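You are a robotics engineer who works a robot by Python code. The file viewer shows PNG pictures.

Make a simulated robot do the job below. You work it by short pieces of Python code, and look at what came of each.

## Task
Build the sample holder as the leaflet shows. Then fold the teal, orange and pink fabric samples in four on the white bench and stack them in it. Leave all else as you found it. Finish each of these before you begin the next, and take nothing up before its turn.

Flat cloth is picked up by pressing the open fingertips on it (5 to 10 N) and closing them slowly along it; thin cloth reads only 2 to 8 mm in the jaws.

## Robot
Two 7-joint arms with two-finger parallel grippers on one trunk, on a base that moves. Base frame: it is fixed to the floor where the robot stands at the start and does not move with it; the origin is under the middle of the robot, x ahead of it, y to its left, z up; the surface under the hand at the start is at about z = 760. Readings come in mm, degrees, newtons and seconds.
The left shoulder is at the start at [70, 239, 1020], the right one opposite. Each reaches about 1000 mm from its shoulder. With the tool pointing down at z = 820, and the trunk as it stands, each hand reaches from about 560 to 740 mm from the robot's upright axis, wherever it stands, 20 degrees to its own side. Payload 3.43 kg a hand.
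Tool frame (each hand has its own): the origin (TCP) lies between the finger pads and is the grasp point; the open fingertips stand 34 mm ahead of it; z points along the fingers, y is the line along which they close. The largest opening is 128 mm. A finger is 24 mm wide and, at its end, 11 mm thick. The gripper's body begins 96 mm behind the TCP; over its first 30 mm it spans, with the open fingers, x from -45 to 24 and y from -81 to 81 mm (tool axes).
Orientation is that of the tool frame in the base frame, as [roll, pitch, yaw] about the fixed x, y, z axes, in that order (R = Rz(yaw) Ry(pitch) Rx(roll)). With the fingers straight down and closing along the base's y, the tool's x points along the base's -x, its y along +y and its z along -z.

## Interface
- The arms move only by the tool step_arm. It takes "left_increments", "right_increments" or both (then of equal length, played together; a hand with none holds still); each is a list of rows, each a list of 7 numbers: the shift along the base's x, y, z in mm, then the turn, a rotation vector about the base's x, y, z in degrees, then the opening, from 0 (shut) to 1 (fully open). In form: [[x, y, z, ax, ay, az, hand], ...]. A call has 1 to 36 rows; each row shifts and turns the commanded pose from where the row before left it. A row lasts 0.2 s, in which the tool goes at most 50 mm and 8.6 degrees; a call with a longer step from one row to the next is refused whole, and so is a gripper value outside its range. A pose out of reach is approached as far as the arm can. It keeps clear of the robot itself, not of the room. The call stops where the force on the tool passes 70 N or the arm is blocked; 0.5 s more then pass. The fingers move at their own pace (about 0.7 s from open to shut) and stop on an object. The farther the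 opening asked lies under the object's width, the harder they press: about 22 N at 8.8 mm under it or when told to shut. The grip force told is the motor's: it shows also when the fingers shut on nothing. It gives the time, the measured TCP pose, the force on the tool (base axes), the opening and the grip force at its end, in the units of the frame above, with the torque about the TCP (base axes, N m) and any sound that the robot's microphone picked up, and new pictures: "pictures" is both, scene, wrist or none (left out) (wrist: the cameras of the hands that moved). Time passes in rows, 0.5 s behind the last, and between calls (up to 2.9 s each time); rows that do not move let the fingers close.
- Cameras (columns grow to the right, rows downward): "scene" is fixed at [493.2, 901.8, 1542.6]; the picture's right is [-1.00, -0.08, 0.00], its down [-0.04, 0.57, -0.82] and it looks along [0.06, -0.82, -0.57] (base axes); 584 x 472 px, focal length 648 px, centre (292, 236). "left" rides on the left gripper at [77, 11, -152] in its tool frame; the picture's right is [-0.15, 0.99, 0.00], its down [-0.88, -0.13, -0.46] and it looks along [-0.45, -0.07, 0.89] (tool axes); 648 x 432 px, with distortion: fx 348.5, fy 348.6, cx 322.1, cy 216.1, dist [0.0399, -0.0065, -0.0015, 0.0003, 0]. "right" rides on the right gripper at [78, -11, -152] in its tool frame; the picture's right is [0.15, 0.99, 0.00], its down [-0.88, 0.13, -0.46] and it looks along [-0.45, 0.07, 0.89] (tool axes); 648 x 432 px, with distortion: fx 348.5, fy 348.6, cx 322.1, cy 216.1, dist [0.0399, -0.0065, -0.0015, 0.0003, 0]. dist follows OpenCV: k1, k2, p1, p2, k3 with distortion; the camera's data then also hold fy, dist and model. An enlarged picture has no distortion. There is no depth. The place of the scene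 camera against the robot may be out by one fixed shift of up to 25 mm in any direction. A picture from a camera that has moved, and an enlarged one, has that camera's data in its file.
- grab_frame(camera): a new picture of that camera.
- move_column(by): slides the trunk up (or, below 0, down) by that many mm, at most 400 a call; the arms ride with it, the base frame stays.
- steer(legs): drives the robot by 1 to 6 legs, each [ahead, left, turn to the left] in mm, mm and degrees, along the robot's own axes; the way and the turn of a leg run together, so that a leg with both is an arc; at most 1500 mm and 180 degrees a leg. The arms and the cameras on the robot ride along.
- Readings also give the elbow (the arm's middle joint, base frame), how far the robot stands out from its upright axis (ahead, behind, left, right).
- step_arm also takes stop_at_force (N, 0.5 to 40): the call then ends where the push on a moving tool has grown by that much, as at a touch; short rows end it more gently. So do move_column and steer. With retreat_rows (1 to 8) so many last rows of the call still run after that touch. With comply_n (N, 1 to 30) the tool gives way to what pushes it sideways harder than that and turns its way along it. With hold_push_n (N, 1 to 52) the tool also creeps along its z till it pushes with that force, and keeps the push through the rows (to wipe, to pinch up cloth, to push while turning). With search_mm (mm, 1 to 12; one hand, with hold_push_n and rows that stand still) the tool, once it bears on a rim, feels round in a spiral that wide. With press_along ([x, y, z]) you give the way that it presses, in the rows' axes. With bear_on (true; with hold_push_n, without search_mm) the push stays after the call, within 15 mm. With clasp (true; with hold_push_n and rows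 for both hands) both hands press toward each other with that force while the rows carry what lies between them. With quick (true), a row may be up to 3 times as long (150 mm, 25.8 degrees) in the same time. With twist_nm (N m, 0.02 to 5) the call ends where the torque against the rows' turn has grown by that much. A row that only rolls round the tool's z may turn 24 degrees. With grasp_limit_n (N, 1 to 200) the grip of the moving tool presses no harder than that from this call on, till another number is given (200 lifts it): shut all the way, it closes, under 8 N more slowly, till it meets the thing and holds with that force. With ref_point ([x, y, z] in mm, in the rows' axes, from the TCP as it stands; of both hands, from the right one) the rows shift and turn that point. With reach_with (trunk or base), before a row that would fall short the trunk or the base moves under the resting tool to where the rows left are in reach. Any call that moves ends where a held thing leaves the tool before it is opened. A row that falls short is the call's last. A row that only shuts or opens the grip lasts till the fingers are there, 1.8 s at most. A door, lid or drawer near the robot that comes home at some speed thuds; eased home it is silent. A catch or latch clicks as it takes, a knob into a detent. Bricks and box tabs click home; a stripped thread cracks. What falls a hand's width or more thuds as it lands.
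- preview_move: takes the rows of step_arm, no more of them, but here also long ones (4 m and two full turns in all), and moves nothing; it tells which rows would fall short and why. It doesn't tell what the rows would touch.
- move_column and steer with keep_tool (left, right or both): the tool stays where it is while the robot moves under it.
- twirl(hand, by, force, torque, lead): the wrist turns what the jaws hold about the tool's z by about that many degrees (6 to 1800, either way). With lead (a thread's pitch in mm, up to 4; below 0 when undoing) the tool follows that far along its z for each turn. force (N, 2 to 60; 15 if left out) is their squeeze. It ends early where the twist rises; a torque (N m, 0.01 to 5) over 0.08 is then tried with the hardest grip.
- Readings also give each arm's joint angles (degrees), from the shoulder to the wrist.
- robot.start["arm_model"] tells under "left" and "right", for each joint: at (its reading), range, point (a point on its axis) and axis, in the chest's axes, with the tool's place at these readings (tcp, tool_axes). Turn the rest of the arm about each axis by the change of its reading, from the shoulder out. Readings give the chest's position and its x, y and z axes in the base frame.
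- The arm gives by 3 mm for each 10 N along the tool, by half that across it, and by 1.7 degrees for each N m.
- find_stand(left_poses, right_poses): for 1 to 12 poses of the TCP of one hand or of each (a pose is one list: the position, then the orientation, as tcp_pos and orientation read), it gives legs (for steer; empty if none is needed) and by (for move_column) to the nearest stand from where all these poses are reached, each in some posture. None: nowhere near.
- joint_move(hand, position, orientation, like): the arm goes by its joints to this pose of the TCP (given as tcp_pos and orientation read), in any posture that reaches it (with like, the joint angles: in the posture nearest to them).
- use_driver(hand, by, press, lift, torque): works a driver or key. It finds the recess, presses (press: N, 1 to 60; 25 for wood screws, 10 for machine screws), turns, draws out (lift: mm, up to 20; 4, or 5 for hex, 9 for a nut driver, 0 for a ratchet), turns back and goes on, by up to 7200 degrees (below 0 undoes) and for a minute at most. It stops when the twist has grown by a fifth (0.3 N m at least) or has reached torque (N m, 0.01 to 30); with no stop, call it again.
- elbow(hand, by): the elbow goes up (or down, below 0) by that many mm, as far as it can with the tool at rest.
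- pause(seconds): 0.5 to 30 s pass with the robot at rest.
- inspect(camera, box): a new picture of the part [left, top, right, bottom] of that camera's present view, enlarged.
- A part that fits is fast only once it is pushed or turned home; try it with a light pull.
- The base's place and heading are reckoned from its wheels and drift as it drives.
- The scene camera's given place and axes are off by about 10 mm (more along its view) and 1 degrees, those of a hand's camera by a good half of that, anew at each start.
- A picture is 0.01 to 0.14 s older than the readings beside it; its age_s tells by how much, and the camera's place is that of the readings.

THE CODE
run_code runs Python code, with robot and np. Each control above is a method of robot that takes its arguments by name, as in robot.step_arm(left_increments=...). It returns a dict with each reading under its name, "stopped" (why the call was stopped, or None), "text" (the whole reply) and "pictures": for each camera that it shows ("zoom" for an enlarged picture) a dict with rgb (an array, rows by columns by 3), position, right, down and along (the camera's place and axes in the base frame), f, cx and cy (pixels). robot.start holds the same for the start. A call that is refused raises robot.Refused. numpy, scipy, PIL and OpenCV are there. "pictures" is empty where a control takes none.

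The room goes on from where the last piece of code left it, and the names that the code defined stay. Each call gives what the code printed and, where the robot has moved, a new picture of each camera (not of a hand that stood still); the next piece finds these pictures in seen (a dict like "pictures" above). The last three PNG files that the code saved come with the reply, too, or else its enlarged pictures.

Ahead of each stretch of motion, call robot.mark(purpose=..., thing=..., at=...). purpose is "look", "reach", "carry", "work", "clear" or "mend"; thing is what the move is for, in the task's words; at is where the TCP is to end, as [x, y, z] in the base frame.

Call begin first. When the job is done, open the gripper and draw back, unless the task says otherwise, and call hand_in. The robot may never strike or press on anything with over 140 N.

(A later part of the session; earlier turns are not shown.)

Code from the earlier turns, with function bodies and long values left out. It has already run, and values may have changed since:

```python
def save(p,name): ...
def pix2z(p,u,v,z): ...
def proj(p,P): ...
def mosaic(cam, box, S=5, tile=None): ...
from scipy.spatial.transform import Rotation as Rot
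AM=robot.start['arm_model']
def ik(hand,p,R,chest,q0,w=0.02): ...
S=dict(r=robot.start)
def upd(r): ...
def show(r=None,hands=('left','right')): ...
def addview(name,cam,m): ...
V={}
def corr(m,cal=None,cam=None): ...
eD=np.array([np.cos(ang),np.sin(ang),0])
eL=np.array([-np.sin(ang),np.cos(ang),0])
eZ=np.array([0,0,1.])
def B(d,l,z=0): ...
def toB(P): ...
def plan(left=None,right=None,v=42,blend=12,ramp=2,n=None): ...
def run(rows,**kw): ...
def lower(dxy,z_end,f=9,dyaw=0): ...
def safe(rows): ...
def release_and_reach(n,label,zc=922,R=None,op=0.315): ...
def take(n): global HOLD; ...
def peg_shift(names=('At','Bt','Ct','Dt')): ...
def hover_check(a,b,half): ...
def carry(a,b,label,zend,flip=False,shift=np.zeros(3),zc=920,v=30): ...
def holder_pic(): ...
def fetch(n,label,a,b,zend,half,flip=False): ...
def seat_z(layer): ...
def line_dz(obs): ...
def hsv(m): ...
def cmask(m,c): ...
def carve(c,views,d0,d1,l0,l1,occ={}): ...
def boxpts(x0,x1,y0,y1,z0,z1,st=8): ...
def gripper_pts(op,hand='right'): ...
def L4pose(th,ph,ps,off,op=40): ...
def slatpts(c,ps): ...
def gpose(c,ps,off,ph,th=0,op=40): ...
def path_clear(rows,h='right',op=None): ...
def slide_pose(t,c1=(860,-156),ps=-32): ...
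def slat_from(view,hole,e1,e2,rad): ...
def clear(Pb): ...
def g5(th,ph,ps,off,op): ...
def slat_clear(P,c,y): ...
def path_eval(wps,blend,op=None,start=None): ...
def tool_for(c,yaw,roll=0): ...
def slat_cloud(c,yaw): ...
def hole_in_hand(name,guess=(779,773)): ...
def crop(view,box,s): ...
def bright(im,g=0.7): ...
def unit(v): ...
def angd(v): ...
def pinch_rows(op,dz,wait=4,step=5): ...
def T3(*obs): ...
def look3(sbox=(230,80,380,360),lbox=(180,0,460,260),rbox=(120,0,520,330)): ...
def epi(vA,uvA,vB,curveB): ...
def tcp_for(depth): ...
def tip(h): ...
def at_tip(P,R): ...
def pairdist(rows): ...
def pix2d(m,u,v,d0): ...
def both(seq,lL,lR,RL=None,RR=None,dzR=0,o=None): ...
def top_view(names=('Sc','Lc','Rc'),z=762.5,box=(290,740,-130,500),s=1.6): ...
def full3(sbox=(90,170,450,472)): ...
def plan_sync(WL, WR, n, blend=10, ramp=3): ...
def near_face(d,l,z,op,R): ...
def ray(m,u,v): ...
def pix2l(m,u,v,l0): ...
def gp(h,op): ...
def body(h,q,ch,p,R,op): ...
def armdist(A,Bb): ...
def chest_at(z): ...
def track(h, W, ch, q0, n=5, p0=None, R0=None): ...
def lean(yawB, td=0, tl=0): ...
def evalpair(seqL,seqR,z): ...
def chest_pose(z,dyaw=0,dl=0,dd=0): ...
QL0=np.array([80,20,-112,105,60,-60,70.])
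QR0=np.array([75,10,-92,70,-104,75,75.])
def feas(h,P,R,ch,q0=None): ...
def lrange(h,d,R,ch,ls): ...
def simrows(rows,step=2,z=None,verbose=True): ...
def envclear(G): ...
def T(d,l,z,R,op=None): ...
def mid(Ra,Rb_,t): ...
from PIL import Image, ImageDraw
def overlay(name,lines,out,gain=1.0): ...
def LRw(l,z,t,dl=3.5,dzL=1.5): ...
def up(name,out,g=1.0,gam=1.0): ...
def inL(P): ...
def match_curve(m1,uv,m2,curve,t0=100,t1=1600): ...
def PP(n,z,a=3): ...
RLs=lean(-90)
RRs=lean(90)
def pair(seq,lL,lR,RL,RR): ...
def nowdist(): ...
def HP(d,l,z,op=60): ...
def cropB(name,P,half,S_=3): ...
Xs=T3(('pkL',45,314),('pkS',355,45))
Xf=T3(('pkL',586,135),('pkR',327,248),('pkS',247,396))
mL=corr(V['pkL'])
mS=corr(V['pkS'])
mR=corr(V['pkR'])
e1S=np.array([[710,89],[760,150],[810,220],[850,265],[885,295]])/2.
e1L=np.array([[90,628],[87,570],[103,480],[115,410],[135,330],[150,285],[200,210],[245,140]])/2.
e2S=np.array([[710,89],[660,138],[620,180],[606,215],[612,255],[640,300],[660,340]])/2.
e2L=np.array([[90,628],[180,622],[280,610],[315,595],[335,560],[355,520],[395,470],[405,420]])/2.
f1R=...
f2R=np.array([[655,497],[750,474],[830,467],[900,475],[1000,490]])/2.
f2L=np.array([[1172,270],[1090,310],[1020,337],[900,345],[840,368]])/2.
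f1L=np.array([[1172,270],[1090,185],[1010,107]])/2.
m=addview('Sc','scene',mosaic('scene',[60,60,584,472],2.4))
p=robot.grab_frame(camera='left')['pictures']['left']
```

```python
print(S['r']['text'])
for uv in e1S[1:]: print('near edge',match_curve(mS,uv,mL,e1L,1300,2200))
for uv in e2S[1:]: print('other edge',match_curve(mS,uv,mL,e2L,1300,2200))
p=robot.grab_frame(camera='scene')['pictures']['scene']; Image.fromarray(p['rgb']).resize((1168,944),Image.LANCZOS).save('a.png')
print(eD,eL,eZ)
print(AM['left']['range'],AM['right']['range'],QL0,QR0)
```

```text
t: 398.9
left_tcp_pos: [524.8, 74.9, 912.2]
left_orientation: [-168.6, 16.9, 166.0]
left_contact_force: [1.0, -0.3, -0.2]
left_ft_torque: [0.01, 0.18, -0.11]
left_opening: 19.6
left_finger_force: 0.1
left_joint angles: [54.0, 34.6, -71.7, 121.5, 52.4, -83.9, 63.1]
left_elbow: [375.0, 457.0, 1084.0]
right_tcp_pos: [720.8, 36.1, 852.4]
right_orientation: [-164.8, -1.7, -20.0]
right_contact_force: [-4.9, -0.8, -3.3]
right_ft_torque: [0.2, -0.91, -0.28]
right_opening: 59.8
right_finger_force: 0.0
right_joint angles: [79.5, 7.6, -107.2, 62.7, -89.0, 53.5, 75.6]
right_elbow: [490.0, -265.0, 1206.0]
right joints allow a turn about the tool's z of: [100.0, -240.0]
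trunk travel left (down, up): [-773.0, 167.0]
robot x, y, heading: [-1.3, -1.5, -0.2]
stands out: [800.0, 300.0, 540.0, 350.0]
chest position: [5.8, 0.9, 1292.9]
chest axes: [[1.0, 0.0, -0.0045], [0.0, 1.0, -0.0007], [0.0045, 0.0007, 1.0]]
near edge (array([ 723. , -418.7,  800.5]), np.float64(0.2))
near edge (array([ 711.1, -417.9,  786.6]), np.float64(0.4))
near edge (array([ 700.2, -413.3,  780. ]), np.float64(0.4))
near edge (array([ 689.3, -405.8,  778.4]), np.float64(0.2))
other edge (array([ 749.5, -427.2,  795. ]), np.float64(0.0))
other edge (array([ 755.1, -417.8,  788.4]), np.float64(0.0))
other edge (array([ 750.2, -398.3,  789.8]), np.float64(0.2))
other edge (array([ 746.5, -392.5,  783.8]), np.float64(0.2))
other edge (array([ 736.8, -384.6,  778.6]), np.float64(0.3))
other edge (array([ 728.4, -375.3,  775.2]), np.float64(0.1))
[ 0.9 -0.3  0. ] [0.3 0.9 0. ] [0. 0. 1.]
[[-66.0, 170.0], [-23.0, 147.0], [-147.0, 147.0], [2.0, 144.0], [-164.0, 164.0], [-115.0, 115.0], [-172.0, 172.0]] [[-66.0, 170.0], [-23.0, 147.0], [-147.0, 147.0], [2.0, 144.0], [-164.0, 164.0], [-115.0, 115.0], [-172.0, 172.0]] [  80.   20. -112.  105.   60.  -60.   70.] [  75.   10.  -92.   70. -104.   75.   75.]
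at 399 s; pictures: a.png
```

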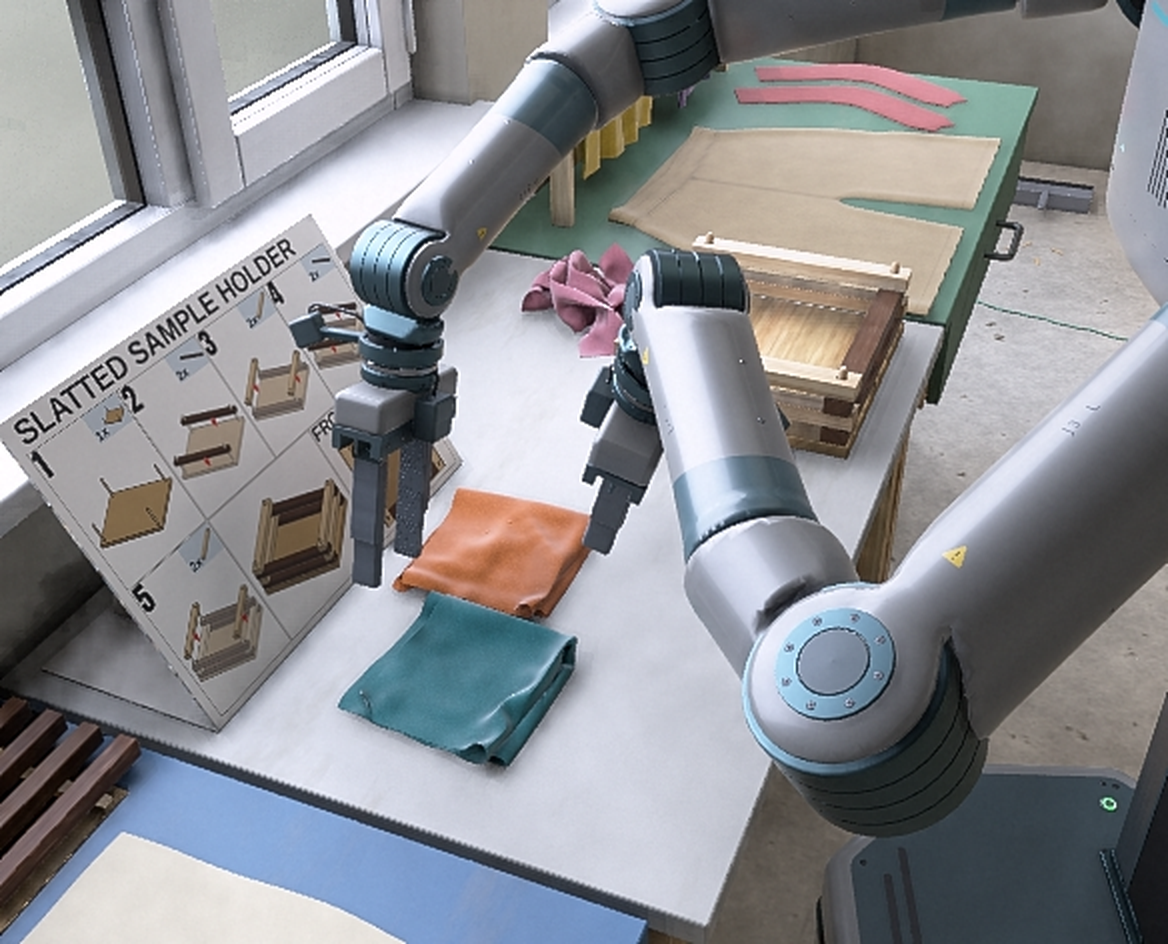

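```python
for z in (0,200,300,400):
    m=corr(dict(p,cam='scene'))
    print(z,[np.round(pix2z(m,u/2,v/2,z)) for u,v in ((985,768),(1130,770),(860,842),(828,880),(830,940))])
def chest_B(d,l,yawB,z):
    a=np.radians(yawB-19.5); Rc=Rot.from_euler('z',a).as_matrix(); return (B(d,l,z)+Rc@np.array([6,0,0]),Rc)
for (d,l,yw) in [(0,0,19.5),(0,0,0),(0,0,-10),(0,0,-20),(0,-100,0),(0,-150,0),(0,-200,0),(0,-150,-10),(0,-200,19.5),(0,-300,19.5)]:
    for z in (1200,1293):
        ch=chest_B(d,l,yw,z); out=[]
        for yaw in (-90,-135,180,-45,0):
            q,e=feas('left',(690,-222,761),lean(yaw),ch); out.append((yaw,round(e),int(q[1]),int(q[3])))
        print(d,l,yw,z,out)
```

```text
0 [array([ -24., -495.,    0.]), array([-245., -501.,    0.]), array([ 185., -343.,    0.]), array([ 237., -273.,   -0.]), array([ 243., -175.,    0.])]
200 [array([  41., -312.,  200.]), array([-151., -318.,  200.]), array([ 223., -180.,  200.]), array([ 269., -119.,  200.]), array([274., -34., 200.])]
300 [array([  74., -221.,  300.]), array([-104., -226.,  300.]), array([242., -98., 300.]), array([285., -42., 300.]), array([290.,  37., 300.])]
400 [array([ 107., -130.,  400.]), array([ -57., -134.,  400.]), array([261., -17., 400.]), array([300.,  35., 400.]), array([305., 108., 400.])]
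0 0 19.5 1200 [(-90, 103, -22, 53), (-135, 103, -22, 53), (180, 103, -22, 53), (-45, 113, -22, 47), (0, 103, -22, 53)]
0 0 19.5 1293 [(-90, 113, -22, 48), (-135, 113, -22, 48), (180, 113, -22, 48), (-45, 119, -22, 44), (0, 113, -22, 48)]
0 0 0 1200 [(-90, 20, -22, 28), (-135, 20, -22, 28), (180, 20, -22, 28), (-45, 37, -22, 26), (0, 20, -22, 28)]
0 0 0 1293 [(-90, 34, -22, 24), (-135, 34, -22, 24), (180, 34, -22, 24), (-45, 42, -22, 22), (0, 34, -22, 24)]
0 0 -10 1200 [(-90, 0, -11, 35), (-135, 0, -11, 35), (180, 0, -11, 35), (-45, 5, -22, 37), (0, 0, -11, 35)]
0 0 -10 1293 [(-90, 5, -21, 9), (-135, 5, -21, 9), (180, 5, -21, 9), (-45, 8, -22, 17), (0, 5, -21, 9)]
0 0 -20 1200 [(-90, 0, 6, 56), (-135, 0, 6, 56), (180, 0, 6, 56), (-45, 0, 6, 56), (0, 0, 6, 56)]
0 0 -20 1293 [(-90, 0, 2, 43), (-135, 0, 2, 43), (180, 0, 2, 43), (-45, 0, 1, 43), (0, 0, 2, 43)]
0 -100 0 1200 [(-90, 0, -10, 43), (-135, 0, -10, 43), (180, 0, -10, 43), (-45, 0, -20, 43), (0, 0, -10, 43)]
0 -100 0 1293 [(-90, 0, -18, 22), (-135, 0, -18, 22), (180, 0, -18, 22), (-45, 0, -21, 22), (0, 0, -18, 22)]
0 -150 0 1200 [(-90, 0, -2, 53), (-135, 0, -2, 53), (180, 0, -2, 53), (-45, 0, -13, 53), (0, 0, -2, 53)]
0 -150 0 1293 [(-90, 0, -7, 40), (-135, 0, -7, 40), (180, 0, -7, 40), (-45, 0, -13, 40), (0, 0, -7, 40)]
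0 -200 0 1200 [(-90, 0, 4, 61), (-135, 0, 4, 61), (180, 0, 4, 61), (-45, 0, -7, 61), (0, 0, 3, 61)]
0 -200 0 1293 [(-90, 0, 0, 50), (-135, 0, 0, 50), (180, 0, 0, 50), (-45, 0, -6, 50), (0, 0, 0, 50)]
0 -150 -10 1200 [(-90, 0, 12, 68), (-135, 0, 12, 68), (180, 0, 12, 68), (-45, 30, 0, 59), (0, 0, 11, 68)]
0 -150 -10 1293 [(-90, 0, 9, 58), (-135, 0, 9, 58), (180, 0, 9, 58), (-45, 0, -4, 58), (0, 0, 8, 58)]
0 -200 19.5 1200 [(-90, 15, -22, 36), (-135, 15, -22, 36), (180, 15, -22, 36), (-45, 17, -22, 35), (0, 16, -22, 36)]
0 -200 19.5 1293 [(-90, 28, -22, 32), (-135, 28, -22, 32), (180, 28, -22, 32), (-45, 28, -22, 31), (0, 28, -22, 32)]
0 -300 19.5 1200 [(-90, 0, -15, 39), (-135, 0, -15, 39), (180, 0, -15, 39), (-45, 0, -15, 39), (0, 0, -15, 39)]
0 -300 19.5 1293 [(-90, 2, -22, 18), (-135, 2, -22, 18), (180, 2, -22, 18), (-45, 2, -22, 18), (0, 2, -22, 18)]
at 399 s; pictures: none, as the robot has not moved
```

```python
def chk(seq,ch,qL=None,qR=None,name=''):
    qL=np.array(S['r']['left_joint angles'],float) if qL is None else qL; qR=np.array(S['r']['right_joint angles'],float) if qR is None else qR
    print('--',name)
    for (PL,RL,PR,RR) in seq:
        pl=at_tip(B(*PL),RL); pr=at_tip(B(*PR),RR)
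        for _ in range(4):
            qL,eL_=ik('left',pl,RL,ch,qL); qR,eR_=ik('right',pr,RR,ch,qR)
        A=body('left',qL,ch,pl,RL,20); Bb=body('right',qR,ch,pr,RR,20)
        print(PL,PR,'err',round(eL_),round(eR_),'qL',np.round(qL).astype(int).tolist(),'qR',np.round(qR).astype(int).tolist(),'dist',armdist(A,Bb).min())
    return qL,qR
ch=chest_B(-10,-175,0,1293)
qL,qR=chk([((600,-190,920),lean(200),(650,-420,950),lean(80)),((600,-190,920),lean(205),(650,-420,950),lean(164)),((686,-218,761),lean(210),(733,-418,797),lean(164)),
   ((660,-170,950),lean(250),(680,-440,950),lean(110)),((560,-150,1060),lean(270),(560,-440,1060),lean(90)),((520,-150,1190),lean(270),(520,-440,1190),lean(90))],ch,name='fetch')
for d0 in (0,-50,-100):
  for z in (1293,1400):
    ch=chest_B(d0,0,19.5,z)
    chk([((470,230,1190),RLs,(470,-60,1190),RRs),((483,230,1070),RLs,(483,-60,1070),RRs),((380,230,950),RLs,(380,-60,950),RRs),((300,230,880),RLs,(300,-60,880),RRs),((260,230,840),RLs,(260,-60,840),RRs),((475,240,780),RLs,(475,-50,780),RRs)],ch,qL.copy(),qR.copy(),name=f'lay d0={d0} z={z}')
```

```text
-- fetch
(600, -190, 920) (650, -420, 950) err 0 0 qL [64, 10, -68, 87, 63, -104, 89] qR [94, 38, -109, 90, -86, 74, -29] dist 68.0
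(600, -190, 920) (650, -420, 950) err 0 0 qL [64, 9, -67, 87, 62, -105, 93] qR [94, 38, -108, 90, -87, 75, -113] dist 98.0
(686, -218, 761) (733, -418, 797) err 0 0 qL [61, -4, -72, 44, 56, -82, 76] qR [78, 24, -107, 56, -86, 66, -131] dist 68.0
(660, -170, 950) (680, -440, 950) err 0 0 qL [65, 7, -59, 76, 58, -108, 127] qR [94, 37, -108, 82, -85, 74, -66] dist 77.0
(560, -150, 1060) (560, -440, 1060) err 0 0 qL [74, 15, -63, 100, 78, -115, 169] qR [107, 48, -108, 110, -81, 82, -31] dist 86.0
(520, -150, 1190) (520, -440, 1190) err 0 0 qL [113, 20, -95, 103, 112, -88, 172] qR [119, 50, -102, 112, -69, 92, -29] dist 86.0
-- lay d0=0 z=1293
(470, 230, 1190) (470, -60, 1190) err 0 0 qL [112, 25, -92, 107, 111, -91, 153] qR [125, 49, -103, 130, -63, 86, 8] dist 86.0
(483, 230, 1070) (483, -60, 1070) err 0 0 qL [102, 24, -99, 110, 100, -83, 155] qR [113, 49, -110, 134, -80, 78, 11] dist 86.0
(380, 230, 950) (380, -60, 950) err 0 18 qL [91, 29, -105, 128, 82, -78, 171] qR [120, 23, -147, 144, -103, 41, 40] dist 86.0
(300, 230, 880) (300, -60, 880) err 0 37 qL [59, 33, -86, 138, 64, -100, 172] qR [104, 11, -147, 144, -119, 45, 63] dist 86.0
(260, 230, 840) (260, -60, 840) err 0 37 qL [52, 35, -88, 141, 54, -101, 172] qR [94, 5, -147, 144, -129, 53, 76] dist 86.0
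(475, 240, 780) (475, -50, 780) err 0 0 qL [57, 24, -84, 100, 60, -88, 146] qR [96, 28, -147, 122, -121, 43, 35] dist 86.0
-- lay d0=0 z=1400
(470, 230, 1190) (470, -60, 1190) err 0 0 qL [105, 25, -99, 112, 101, -83, 156] qR [112, 49, -106, 136, -79, 80, 13] dist 86.0
(483, 230, 1070) (483, -60, 1070) err 0 0 qL [94, 23, -106, 110, 89, -76, 157] qR [99, 48, -113, 134, -97, 74, 15] dist 86.0
(380, 230, 950) (380, -60, 950) err 0 0 qL [82, 27, -113, 123, 69, -72, 171] qR [78, 42, -118, 141, -124, 76, 36] dist 86.0
(300, 230, 880) (300, -60, 880) err 0 0 qL [61, 33, -105, 128, 52, -83, 172] qR [64, 35, -122, 142, -141, 82, 47] dist 86.0
(260, 230, 840) (260, -60, 840) err 0 0 qL [54, 35, -106, 129, 44, -83, 172] qR [56, 31, -124, 139, -148, 84, 50] dist 86.0
(475, 240, 780) (475, -50, 780) err 0 0 qL [57, 21, -98, 88, 59, -71, 145] qR [66, 38, -120, 109, -127, 58, 17] dist 86.0
-- lay d0=-50 z=1293
(470, 230, 1190) (470, -60, 1190) err 0 0 qL [111, 21, -93, 97, 110, -92, 147] qR [123, 49, -104, 123, -66, 89, 1] dist 86.0
(483, 230, 1070) (483, -60, 1070) err 0 0 qL [102, 20, -99, 100, 100, -84, 148] qR [112, 49, -110, 126, -80, 79, 3] dist 86.0
(380, 230, 950) (380, -60, 950) err 0 0 qL [92, 26, -105, 119, 85, -77, 164] qR [96, 46, -114, 142, -103, 75, 26] dist 86.0
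(300, 230, 880) (300, -60, 880) err 0 16 qL [76, 31, -101, 130, 69, -85, 172] qR [106, 20, -147, 144, -122, 48, 56] dist 86.0
(260, 230, 840) (260, -60, 840) err 0 19 qL [64, 33, -97, 134, 60, -90, 172] qR [96, 15, -147, 144, -132, 53, 67] dist 86.0
(475, 240, 780) (475, -50, 780) err 0 0 qL [66, 20, -92, 90, 67, -80, 143] qR [97, 29, -147, 115, -111, 39, 22] dist 86.0
-- lay d0=-50 z=1400
(470, 230, 1190) (470, -60, 1190) err 0 0 qL [104, 21, -99, 102, 102, -83, 150] qR [111, 50, -107, 128, -79, 82, 5] dist 86.0
(483, 230, 1070) (483, -60, 1070) err 0 0 qL [94, 19, -105, 99, 92, -76, 150] qR [99, 49, -113, 126, -94, 73, 6] dist 86.0
(380, 230, 950) (380, -60, 950) err 0 0 qL [83, 24, -112, 114, 74, -70, 164] qR [81, 44, -117, 135, -119, 72, 26] dist 86.0
(300, 230, 880) (300, -60, 880) err 0 0 qL [72, 28, -114, 121, 59, -72, 172] qR [68, 39, -120, 137, -135, 76, 38] dist 86.0
(260, 230, 840) (260, -60, 840) err 0 0 qL [63, 31, -111, 122, 50, -76, 172] qR [60, 36, -122, 135, -143, 78, 43] dist 86.0
(475, 240, 780) (475, -50, 780) err 0 0 qL [62, 15, -103, 77, 67, -66, 140] qR [67, 38, -117, 102, -121, 56, 7] dist 86.0
-- lay d0=-100 z=1293
(470, 230, 1190) (470, -60, 1190) err 0 0 qL [110, 16, -94, 86, 109, -93, 140] qR [121, 48, -104, 114, -68, 90, -7] dist 86.0
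(483, 230, 1070) (483, -60, 1070) err 0 0 qL [101, 16, -99, 88, 101, -84, 141] qR [110, 49, -109, 117, -80, 81, -5] dist 86.0
(380, 230, 950) (380, -60, 950) err 0 0 qL [92, 23, -105, 110, 87, -76, 157] qR [97, 48, -114, 134, -99, 73, 16] dist 86.0
(300, 230, 880) (300, -60, 880) err 0 0 qL [85, 27, -110, 122, 75, -74, 168] qR [85, 43, -116, 142, -117, 75, 33] dist 86.0
(260, 230, 840) (260, -60, 840) err 0 0 qL [78, 29, -109, 126, 66, -77, 172] qR [77, 40, -119, 143, -126, 77, 40] dist 86.0
(475, 240, 780) (475, -50, 780) err 0 0 qL [74, 14, -103, 79, 77, -71, 139] qR [78, 43, -114, 107, -109, 62, 0] dist 86.0
-- lay d0=-100 z=1400
(470, 230, 1190) (470, -60, 1190) err 0 0 qL [103, 17, -100, 91, 102, -84, 143] qR [111, 49, -107, 119, -79, 82, -3] dist 86.0
(483, 230, 1070) (483, -60, 1070) err 0 0 qL [93, 15, -105, 88, 94, -76, 142] qR [99, 48, -113, 117, -92, 73, -3] dist 86.0
(380, 230, 950) (380, -60, 950) err 0 0 qL [84, 21, -111, 105, 78, -69, 157] qR [84, 46, -116, 128, -113, 69, 17] dist 86.0
(300, 230, 880) (300, -60, 880) err 0 0 qL [76, 24, -116, 113, 65, -68, 167] qR [71, 42, -119, 132, -130, 71, 30] dist 86.0
(260, 230, 840) (260, -60, 840) err 0 0 qL [71, 25, -118, 115, 57, -67, 171] qR [64, 39, -120, 131, -138, 72, 35] dist 86.0
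(475, 240, 780) (475, -50, 780) err 0 0 qL [66, 9, -108, 64, 76, -62, 133] qR [67, 38, -114, 94, -115, 55, -3] dist 86.0
at 399 s; pictures: none, as the robot has not moved
```

```python
keys_hi=[('left',(470,235,1190),RLs),('right',(470,-55,1190),RRs),('left',(380,235,950),RLs),('right',(380,-55,950),RRs),('left',(290,235,870),RLs),('right',(290,-55,870),RRs),('left',(480,245,770),RLs),('right',(480,-45,770),RRs),
 ('left',(345,-60,761),lean(180)),('right',(475,-55,761),lean(0)),('left',(345,240,770),lean(180)),('right',(475,240,770),lean(0))]
keys_lo=[('left',(500,258,761),lean(180)),('right',(645,252,761),lean(0)),('right',(692,99,761),lean(0)),('left',(548,90,761),lean(180)),('left',(340,85,761),lean(180)),('right',(480,85,761),lean(0)),
 ('left',(560,-188,1040),lean(90,0,10)),('left',(560,-188,950),lean(90,0,10)),('left',(400,-188,785),lean(90,0,10)),('right',(560,-332,1040),lean(-90)),('right',(400,-332,785),lean(-90))]
def score(keys,ch):
    out=[]
    for h,P,R in keys:
        q,e=feas(h,P,R,ch); rg=np.array(AM[h]['range']); mg=np.minimum(q-rg[:,0],rg[:,1]-q)
        out.append((round(e),int(mg.min()),int(mg.argmin())+1))
    return out
for st in [(0,0,19.5),(-30,0,19.5),(-30,0,10),(0,0,10),(0,40,5),(-20,60,0),(0,80,0)]:
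    print(st)
    print('  hi',score(keys_hi,chest_B(*st,1420)))
    for z in (1300,1380): print('  lo',z,score(keys_lo,chest_B(*st,z)))
```

```text
(0, 0, 19.5)
  hi [(0, 16, 7), (0, 7, 4), (0, 6, 7), (0, 4, 4), (0, 5, 7), (0, 6, 4), (0, 28, 7), (0, 20, 3), (0, 11, 2), (0, 32, 5), (0, 25, 3), (0, 25, 2)]
  lo 1300 [(0, 33, 3), (0, 23, 2), (0, 43, 2), (0, 22, 2), (0, 29, 4), (0, 36, 6), (16, 0, 2), (16, 0, 2), (0, 0, 2), (0, 21, 4), (0, 2, 7)]
  lo 1380 [(0, 32, 3), (0, 15, 2), (0, 38, 2), (0, 19, 2), (0, 28, 3), (0, 39, 5), (16, 0, 2), (18, 0, 2), (0, 0, 2), (0, 22, 4), (0, 0, 7)]
(-30, 0, 19.5)
  hi [(0, 20, 7), (0, 12, 4), (0, 9, 7), (0, 8, 4), (0, 7, 7), (0, 8, 4), (0, 32, 7), (0, 22, 3), (0, 10, 2), (0, 35, 5), (0, 26, 3), (0, 25, 2)]
  lo 1300 [(0, 35, 3), (0, 19, 2), (0, 40, 2), (0, 20, 2), (0, 29, 2), (0, 38, 6), (24, 0, 2), (24, 0, 2), (0, 0, 2), (0, 23, 6), (0, 7, 7)]
  lo 1380 [(0, 34, 3), (7, 7, 4), (0, 34, 2), (0, 16, 2), (0, 29, 2), (0, 41, 5), (24, 0, 2), (27, 0, 2), (0, 0, 2), (0, 28, 4), (0, 4, 7)]
(-30, 0, 10)
  hi [(0, 14, 7), (0, 19, 4), (0, 4, 7), (0, 14, 4), (0, 1, 7), (0, 13, 4), (0, 25, 7), (0, 24, 3), (0, 18, 2), (0, 38, 5), (0, 26, 3), (0, 12, 2)]
  lo 1300 [(0, 33, 3), (10, 0, 2), (0, 24, 2), (0, 32, 2), (0, 27, 4), (0, 38, 6), (0, 6, 2), (0, 5, 2), (0, 7, 2), (0, 22, 6), (0, 13, 7)]
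  lo 1380 [(0, 32, 3), (30, 0, 2), (3, 7, 4), (0, 29, 2), (0, 30, 3), (0, 36, 2), (0, 5, 2), (0, 4, 2), (0, 5, 2), (0, 30, 7), (0, 13, 7)]
(0, 0, 10)
  hi [(0, 11, 7), (0, 14, 4), (0, 1, 7), (0, 10, 4), (0, 0, 7), (0, 10, 4), (0, 21, 7), (0, 22, 3), (0, 19, 2), (0, 35, 5), (0, 26, 3), (0, 13, 2)]
  lo 1300 [(0, 31, 3), (0, 4, 2), (0, 28, 2), (0, 33, 2), (0, 23, 4), (0, 36, 6), (0, 7, 2), (0, 7, 2), (0, 6, 2), (0, 22, 6), (0, 9, 7)]
  lo 1380 [(0, 30, 3), (17, 0, 2), (0, 21, 2), (0, 31, 2), (0, 29, 3), (0, 36, 2), (0, 7, 2), (0, 6, 2), (0, 5, 2), (0, 27, 7), (0, 9, 7)]
(0, 40, 5)
  hi [(0, 3, 7), (0, 16, 4), (0, 0, 7), (0, 11, 4), (0, 0, 7), (0, 10, 4), (0, 15, 7), (0, 21, 3), (0, 18, 2), (0, 36, 5), (0, 27, 3), (0, 14, 2)]
  lo 1300 [(0, 31, 3), (0, 4, 2), (0, 26, 2), (0, 35, 2), (0, 23, 4), (0, 37, 6), (0, 8, 2), (0, 8, 2), (0, 6, 2), (0, 22, 6), (0, 18, 7)]
  lo 1380 [(0, 30, 3), (14, 0, 2), (0, 19, 2), (0, 32, 2), (0, 31, 3), (0, 36, 2), (0, 8, 2), (0, 7, 2), (0, 4, 2), (0, 30, 6), (0, 18, 7)]
(-20, 60, 0)
  hi [(0, 1, 7), (0, 20, 6), (0, 0, 7), (0, 16, 4), (0, 0, 7), (0, 13, 4), (0, 12, 7), (0, 24, 3), (0, 19, 2), (0, 40, 5), (0, 28, 3), (0, 10, 2)]
  lo 1300 [(0, 31, 3), (11, 0, 2), (0, 17, 2), (0, 37, 3), (0, 24, 4), (0, 35, 2), (0, 11, 2), (0, 11, 2), (0, 9, 2), (0, 22, 6), (0, 25, 4)]
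  lo 1380 [(0, 30, 3), (30, 0, 2), (8, 6, 2), (0, 35, 2), (0, 32, 3), (0, 33, 2), (0, 11, 2), (0, 9, 2), (0, 7, 2), (0, 29, 6), (0, 27, 7)]
(0, 80, 0)
  hi [(0, 0, 7), (0, 17, 4), (0, 0, 7), (0, 12, 4), (0, 0, 7), (0, 10, 4), (0, 9, 7), (0, 21, 3), (0, 17, 2), (0, 38, 5), (0, 29, 3), (0, 14, 2)]
  lo 1300 [(0, 31, 3), (0, 3, 2), (0, 23, 2), (0, 36, 2), (0, 24, 4), (0, 37, 6), (0, 9, 2), (0, 8, 2), (0, 6, 2), (0, 22, 6), (0, 23, 4)]
  lo 1380 [(0, 30, 3), (13, 0, 2), (0, 16, 2), (0, 33, 2), (0, 32, 3), (0, 36, 2), (0, 8, 2), (0, 7, 2), (0, 4, 2), (0, 30, 6), (0, 27, 7)]
at 399 s; pictures: none, as the robot has not moved
```

```python
def to_now(W,stand):
    # way point meant for a later stand -> same arm pose at the present stand
    x,y,hd=S['r']['robot x, y, heading']; d,l,yw=stand
    Rz=Rot.from_euler('z',hd-(yw-19.5),degrees=True).as_matrix()
    return (Rz@(W[0]-B(d,l,0))+np.array([x,y,0]),Rz@W[1],W[2])
ST1=(-10,-175,0)
wl=to_now(T(560,-190,905,lean(205),20),ST1); wr=to_now(T(620,-420,930,lean(164),30),ST1)
print(toB(wl[0]),toB(wr[0]))
WR=[T(672,215,885,lean(35,0,-6),52),T(690,90,920,lean(110),40),wr]
WL=[T(490,235,892,lean(195,-12,8),20),T(505,220,900,lean(208,-6,4),20),wl]
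rows=plan_sync(WL,WR,30,blend=20,ramp=3)
for h in rows: print(h,np.linalg.norm(rows[h][:,:3],axis=1).max(),np.linalg.norm(rows[h][:,3:6],axis=1).max())
simrows(rows)
```

```text
[542.2 172.4 939. ] [674.8 -24.9 964. ]
left 6.918826540765451 1.8861972858236191
right 12.43646756863408 7.847341479827273
rows 30 armdist [np.float64(68.0), 20, array([158., 102., 151.,  68.])] ik err {'left': np.float64(0.0), 'right': np.float64(0.0)} env {'left': 211, 'right': 70} q end {'left': [61, 10, -69, 94, 62, -106, 99], 'right': [93, 41, -109, 96, -89, 72, -109]}
at 399 s; pictures: none, as the robot has not moved
```

```python
if safe(rows):
    robot.mark(purpose='reach',thing='pink fabric sample',at=wr[0].tolist())
    run(rows); show()
    robot.mark(purpose='reach',thing='pink fabric sample',at=T(620,-420,930,lean(164))[0].tolist())
    def leg_to(stand):
        x,y,hd=S['r']['robot x, y, heading']; d,l,yw=stand; th=(yw-19.5)-hd
        D=B(d,l,0)-np.array([x,y,0]); a=np.radians(hd+th/2); k=np.sinc(np.radians(th/2)/np.pi)
        return [float((D[0]*np.cos(a)+D[1]*np.sin(a))/k),float((-D[0]*np.sin(a)+D[1]*np.cos(a))/k),float(th)]
    leg=leg_to(ST1); print(leg)
    r=upd(robot.steer(legs=[leg])); show(); print(r['robot x, y, heading'],B(-10,-175,0)); print(toB(tip('left')),toB(tip('right')))
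```

```text
t 406.3 stopped None chest z 1292.3
  left [568.1, -18.1, 939.4] [179.7, -0.1, -155.3] F [-0.7, 1.5, 0.1] T [-0.28, -0.18, 0.03] open 19.6 grip 0.0 q [65.7, 12.3, -74.5, 95.2, 66.7, -101.4, 102.0] el [461.0, 300.0, 1125.0]
  right [627.8, -248.0, 963.7] [179.7, -0.1, 163.6] F [-1.4, 2.3, -0.8] T [-0.43, -0.22, -0.03] open 30.8 grip 0.1 q [93.5, 40.7, -109.4, 97.1, -89.5, 72.4, -107.7] el [415.0, -496.0, 1303.0]
[-38.35042159095223, -169.94954936950575, -19.3]
t 408.6 stopped None chest z 1292.3
  left [465.2, -362.7, 939.2] [179.7, -0.1, -174.6] F [0.4, 2.0, 0.1] T [-0.37, 0.01, 0.03] open 19.6 grip 0.1 q [65.7, 12.4, -74.5, 95.2, 66.7, -101.4, 102.0] el [469.0, -27.0, 1125.0]
  right [445.3, -599.8, 963.9] [179.7, -0.1, 144.3] F [-0.7, 2.8, -1.1] T [-0.52, -0.11, -0.05] open 30.8 grip 0.0 q [93.5, 40.8, -109.4, 97.2, -89.5, 72.4, -107.7] el [162.0, -764.0, 1303.0]
[-66.6, -159.8, -19.4] [ -67.8 -161.6    0. ]
[ 559.5 -186.5  905.2] [ 620.  -416.6  929.9]
at 409 s; pictures: scene, right, left
```

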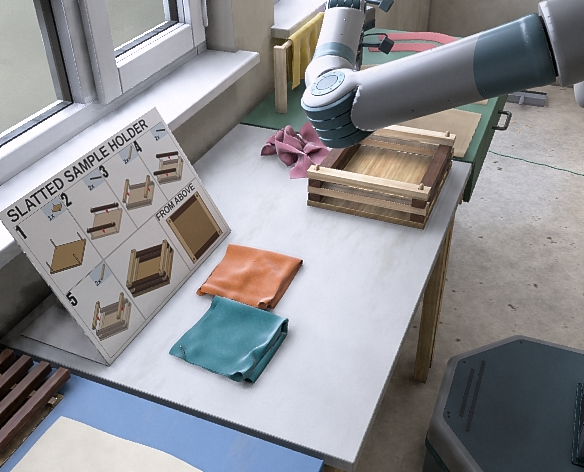

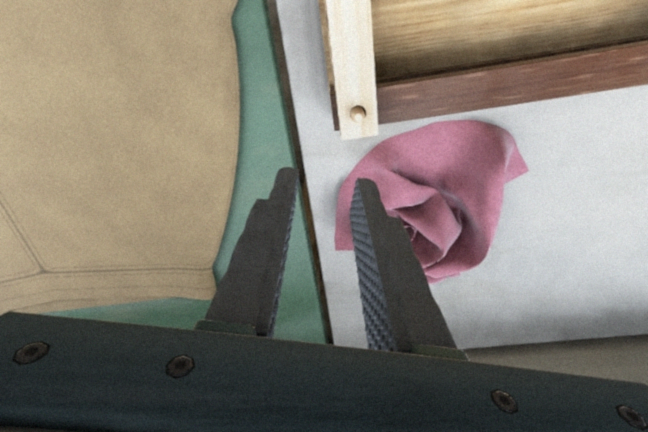

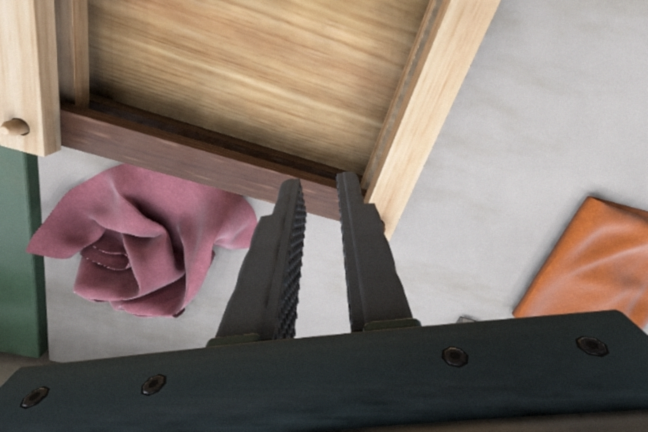

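```python
zl=robot.inspect(camera='left',box=[0,110,300,330])['pictures']['zoom']; addview('p1L','left',zl)
zr=robot.inspect(camera='right',box=[300,90,580,290])['pictures']['zoom']; addview('p1R','right',zr)
up('p1L','a.png'); up('p1R','b.png')
for k in ('p1L','p1R'): print(k,proj(corr(V[k]),Xs)*2,proj(corr(V[k]),Xf)*2)
```

```text
p1L [118.1 556.9] [1041.9  532.5]
p1R [208.2 689.6] [1041.3  344.8]
at 409 s; pictures: a.png, b.png
```

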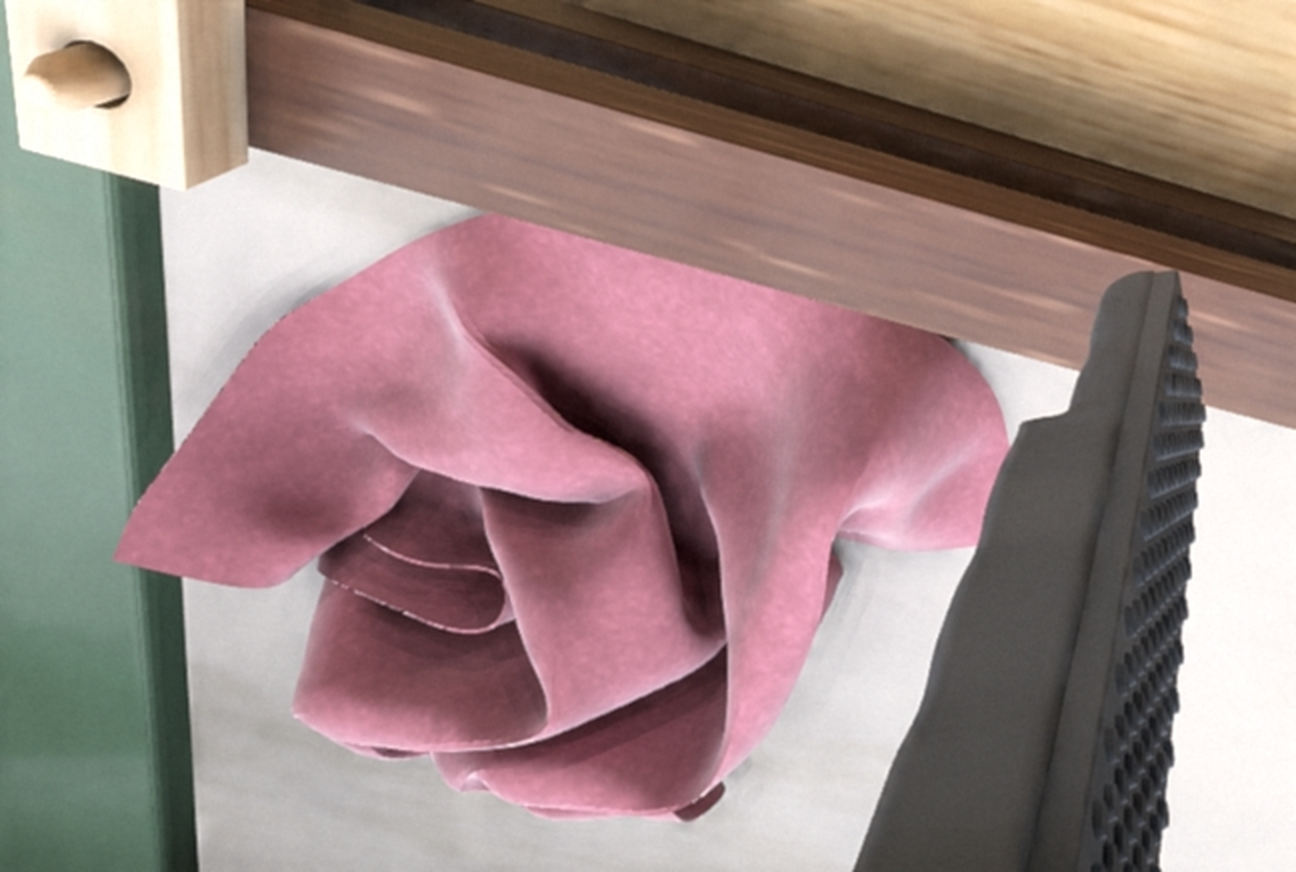

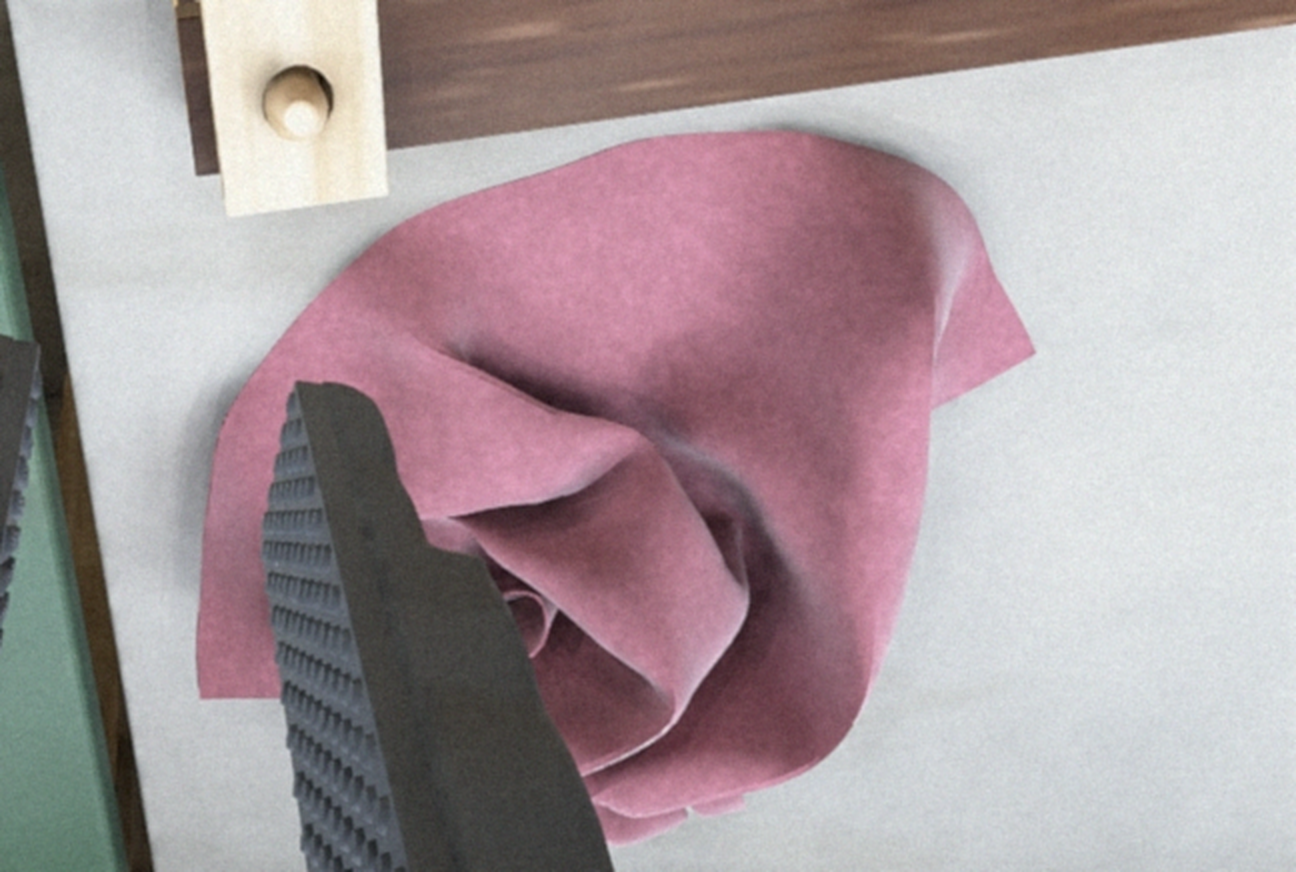

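```python
C2=toB(T3(('p1L',113/2,561/2),('p1R',200/2,698/2)))
m=corr(V['p1R'])
C1=toB(pix2z(m,1035/2,352/2,761)); print(C1)
for uv in ((1005,295),(985,255),(985,380),(935,407)): print(np.round(toB(pix2z(m,uv[0]/2,uv[1]/2,761)),1))
mL=corr(V['p1L'])
nR=np.array([[200,698],[197,640],[205,540],[218,440],[240,390],[310,300],[400,225],[520,180],[640,140],[790,130],[900,160],[950,185],[975,225],[990,265],[1035,352]])/2.
for uv in ((145,500),(185,440),(240,360),(280,320),(400,252),(480,217),(960,345),(995,390),(1007,435)): print(uv,match_curve(mL,np.array(uv)/2,m,nR))
# ridge near C1
rR=np.array([[975,225],[950,290],[935,340],[933,407]])/2.
for uv in ((950,465),(890,495),(845,525)): print('ridge',uv,match_curve(mL,np.array(uv)/2,m,rR))
```

```text
[ 736.3 -419.9  810.9] err [0. 0.]
[ 697.1 -210.6  761. ]
[ 681.5 -219.5  761. ]
[ 671.  -225.3  761. ]
[ 702.8 -221.7  761. ]
[ 708.4 -233.1  761. ]
(145, 500) (array([ 724.1, -418.5,  801.4]), np.float64(0.8))
(185, 440) (array([ 711.7, -415.7,  791. ]), np.float64(0.6))
(240, 360) (array([ 599.6, -320.6,  918.7]), np.float64(0.4))
(280, 320) (array([ 684.7, -405.8,  770.1]), np.float64(0.3))
(400, 252) (array([ 664.4, -384.6,  756.7]), np.float64(0.2))
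(480, 217) (array([ 642.2, -359.3,  770.2]), np.float64(0.2))
(960, 345) (array([ 648.1, -243. ,  756.5]), np.float64(0.3))
(995, 390) (array([ 657.6, -231.3,  758. ]), np.float64(0.2))
(1007, 435) (array([ 669.1, -225.3,  759.4]), np.float64(0.1))
ridge (950, 465) (array([ 676.3, -237.3,  770.1]), np.float64(0.2))
ridge (890, 495) (array([ 678. , -248.4,  788.9]), np.float64(0.2))
ridge (845, 525) (array([ 679.9, -255.5,  803.8]), np.float64(0.4))
at 409 s; pictures: none, as the robot has not moved
```

```python
u=unit(np.array([-0.87,-0.49,0])); n=np.array([0.49,-0.87,0])
gL=C1+12*u+5*n; RL1=lean(209.4)
RR1=lean(162,-19,6)
zb=toB(RR1[:,2]); xb=toB(RR1[:,0]); yb=toB(RR1[:,1])
nf=unit(np.cross(np.array([718,-417,796.])-C2,np.array([752,-429,794.])-C2)); print('normal',nf,'y',yb)
gR=C2+15*zb+7*xb; gR=gR-yb*((gR-C2)@nf)/(yb@nf); print(gL,gR)
pR=gR-45*zb
WL=[T(655,-212,895,lean(208)),T(gL[0],gL[1],845,RL1),T(gL[0],gL[1],764,RL1,20)]
WR=[T(680,-418,895,lean(163,-12,4)),T(*pR,RR1),T(*gR,RR1,30)]
rl=plan(left=WL,n=15,blend=12,ramp=3)['left']; rr=plan(right=WR,n=11,blend=10,ramp=3)['right']
z0=np.zeros((1,7))
rr=np.vstack([rr,[[0,0,0,0,0,0,o/128] for o in (30,20,8,0)]]); rows={'left':rl,'right':rr}
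print(len(rl),len(rr)); simrows(rows,1); print(safe(rows))
```

```text
normal [-0.3 -0.9  0.2] y [0.3 1.  0. ]
[ 689.1 -220.8  761. ] [ 733.8 -422.7  794.4]
15 15
rows 15 armdist [np.float64(50.0), 7, array([93., 82., 73., 50.])] ik err {'left': np.float64(0.0), 'right': np.float64(0.0)} env {'left': 37, 'right': 60} q end {'left': [63, -5, -78, 43, 61, -80, 77], 'right': [81, 31, -114, 80, -116, 55, -98]}
True
at 409 s; pictures: scene
```

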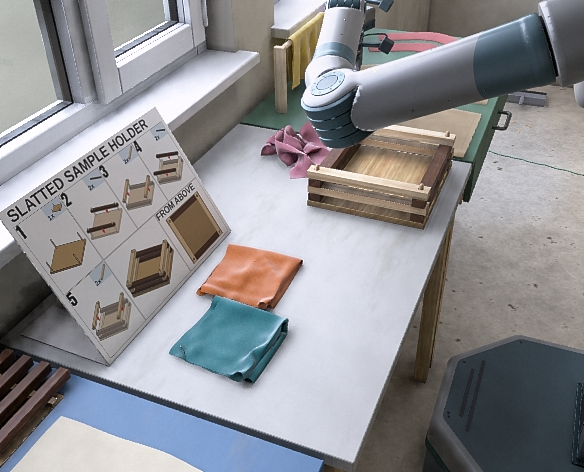

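```python
robot.mark(purpose='reach',thing='pink fabric sample',at=T(*gR,RR1)[0].tolist())
run(rows); show(); print(toB(tip('left')),toB(tip('right')))
zl=robot.inspect(camera='left',box=[220,110,420,250])['pictures']['zoom']; addview('p2L','left',zl)
zr=robot.inspect(camera='right',box=[220,110,420,250])['pictures']['zoom']; addview('p2R','right',zr)
up('p2L','a.png'); up('p2R','b.png')
```

```text
t 412.0 stopped None chest z 1291.8
  left [575.4, -438.6, 797.4] [-179.9, 0.0, -170.2] F [-0.7, 1.6, 0.0] T [-0.32, -0.17, 0.05] open 19.6 grip 0.2 q [62.9, -4.1, -76.7, 45.2, 60.2, -80.8, 77.5] el [419.0, -141.0, 1105.0]
  right [540.8, -637.1, 826.6] [179.8, 19.7, 142.4] F [-0.5, 3.8, -0.8] T [-0.69, -0.07, -0.22] open 0.0 grip 18.0 q [81.4, 31.2, -114.6, 81.0, -116.4, 55.3, -97.0] el [211.0, -718.0, 1222.0]
[ 688.8 -221.4  763.4] [ 733.4 -423.5  794.6]
at 412 s; pictures: scene, right, left, a.png, b.png
```

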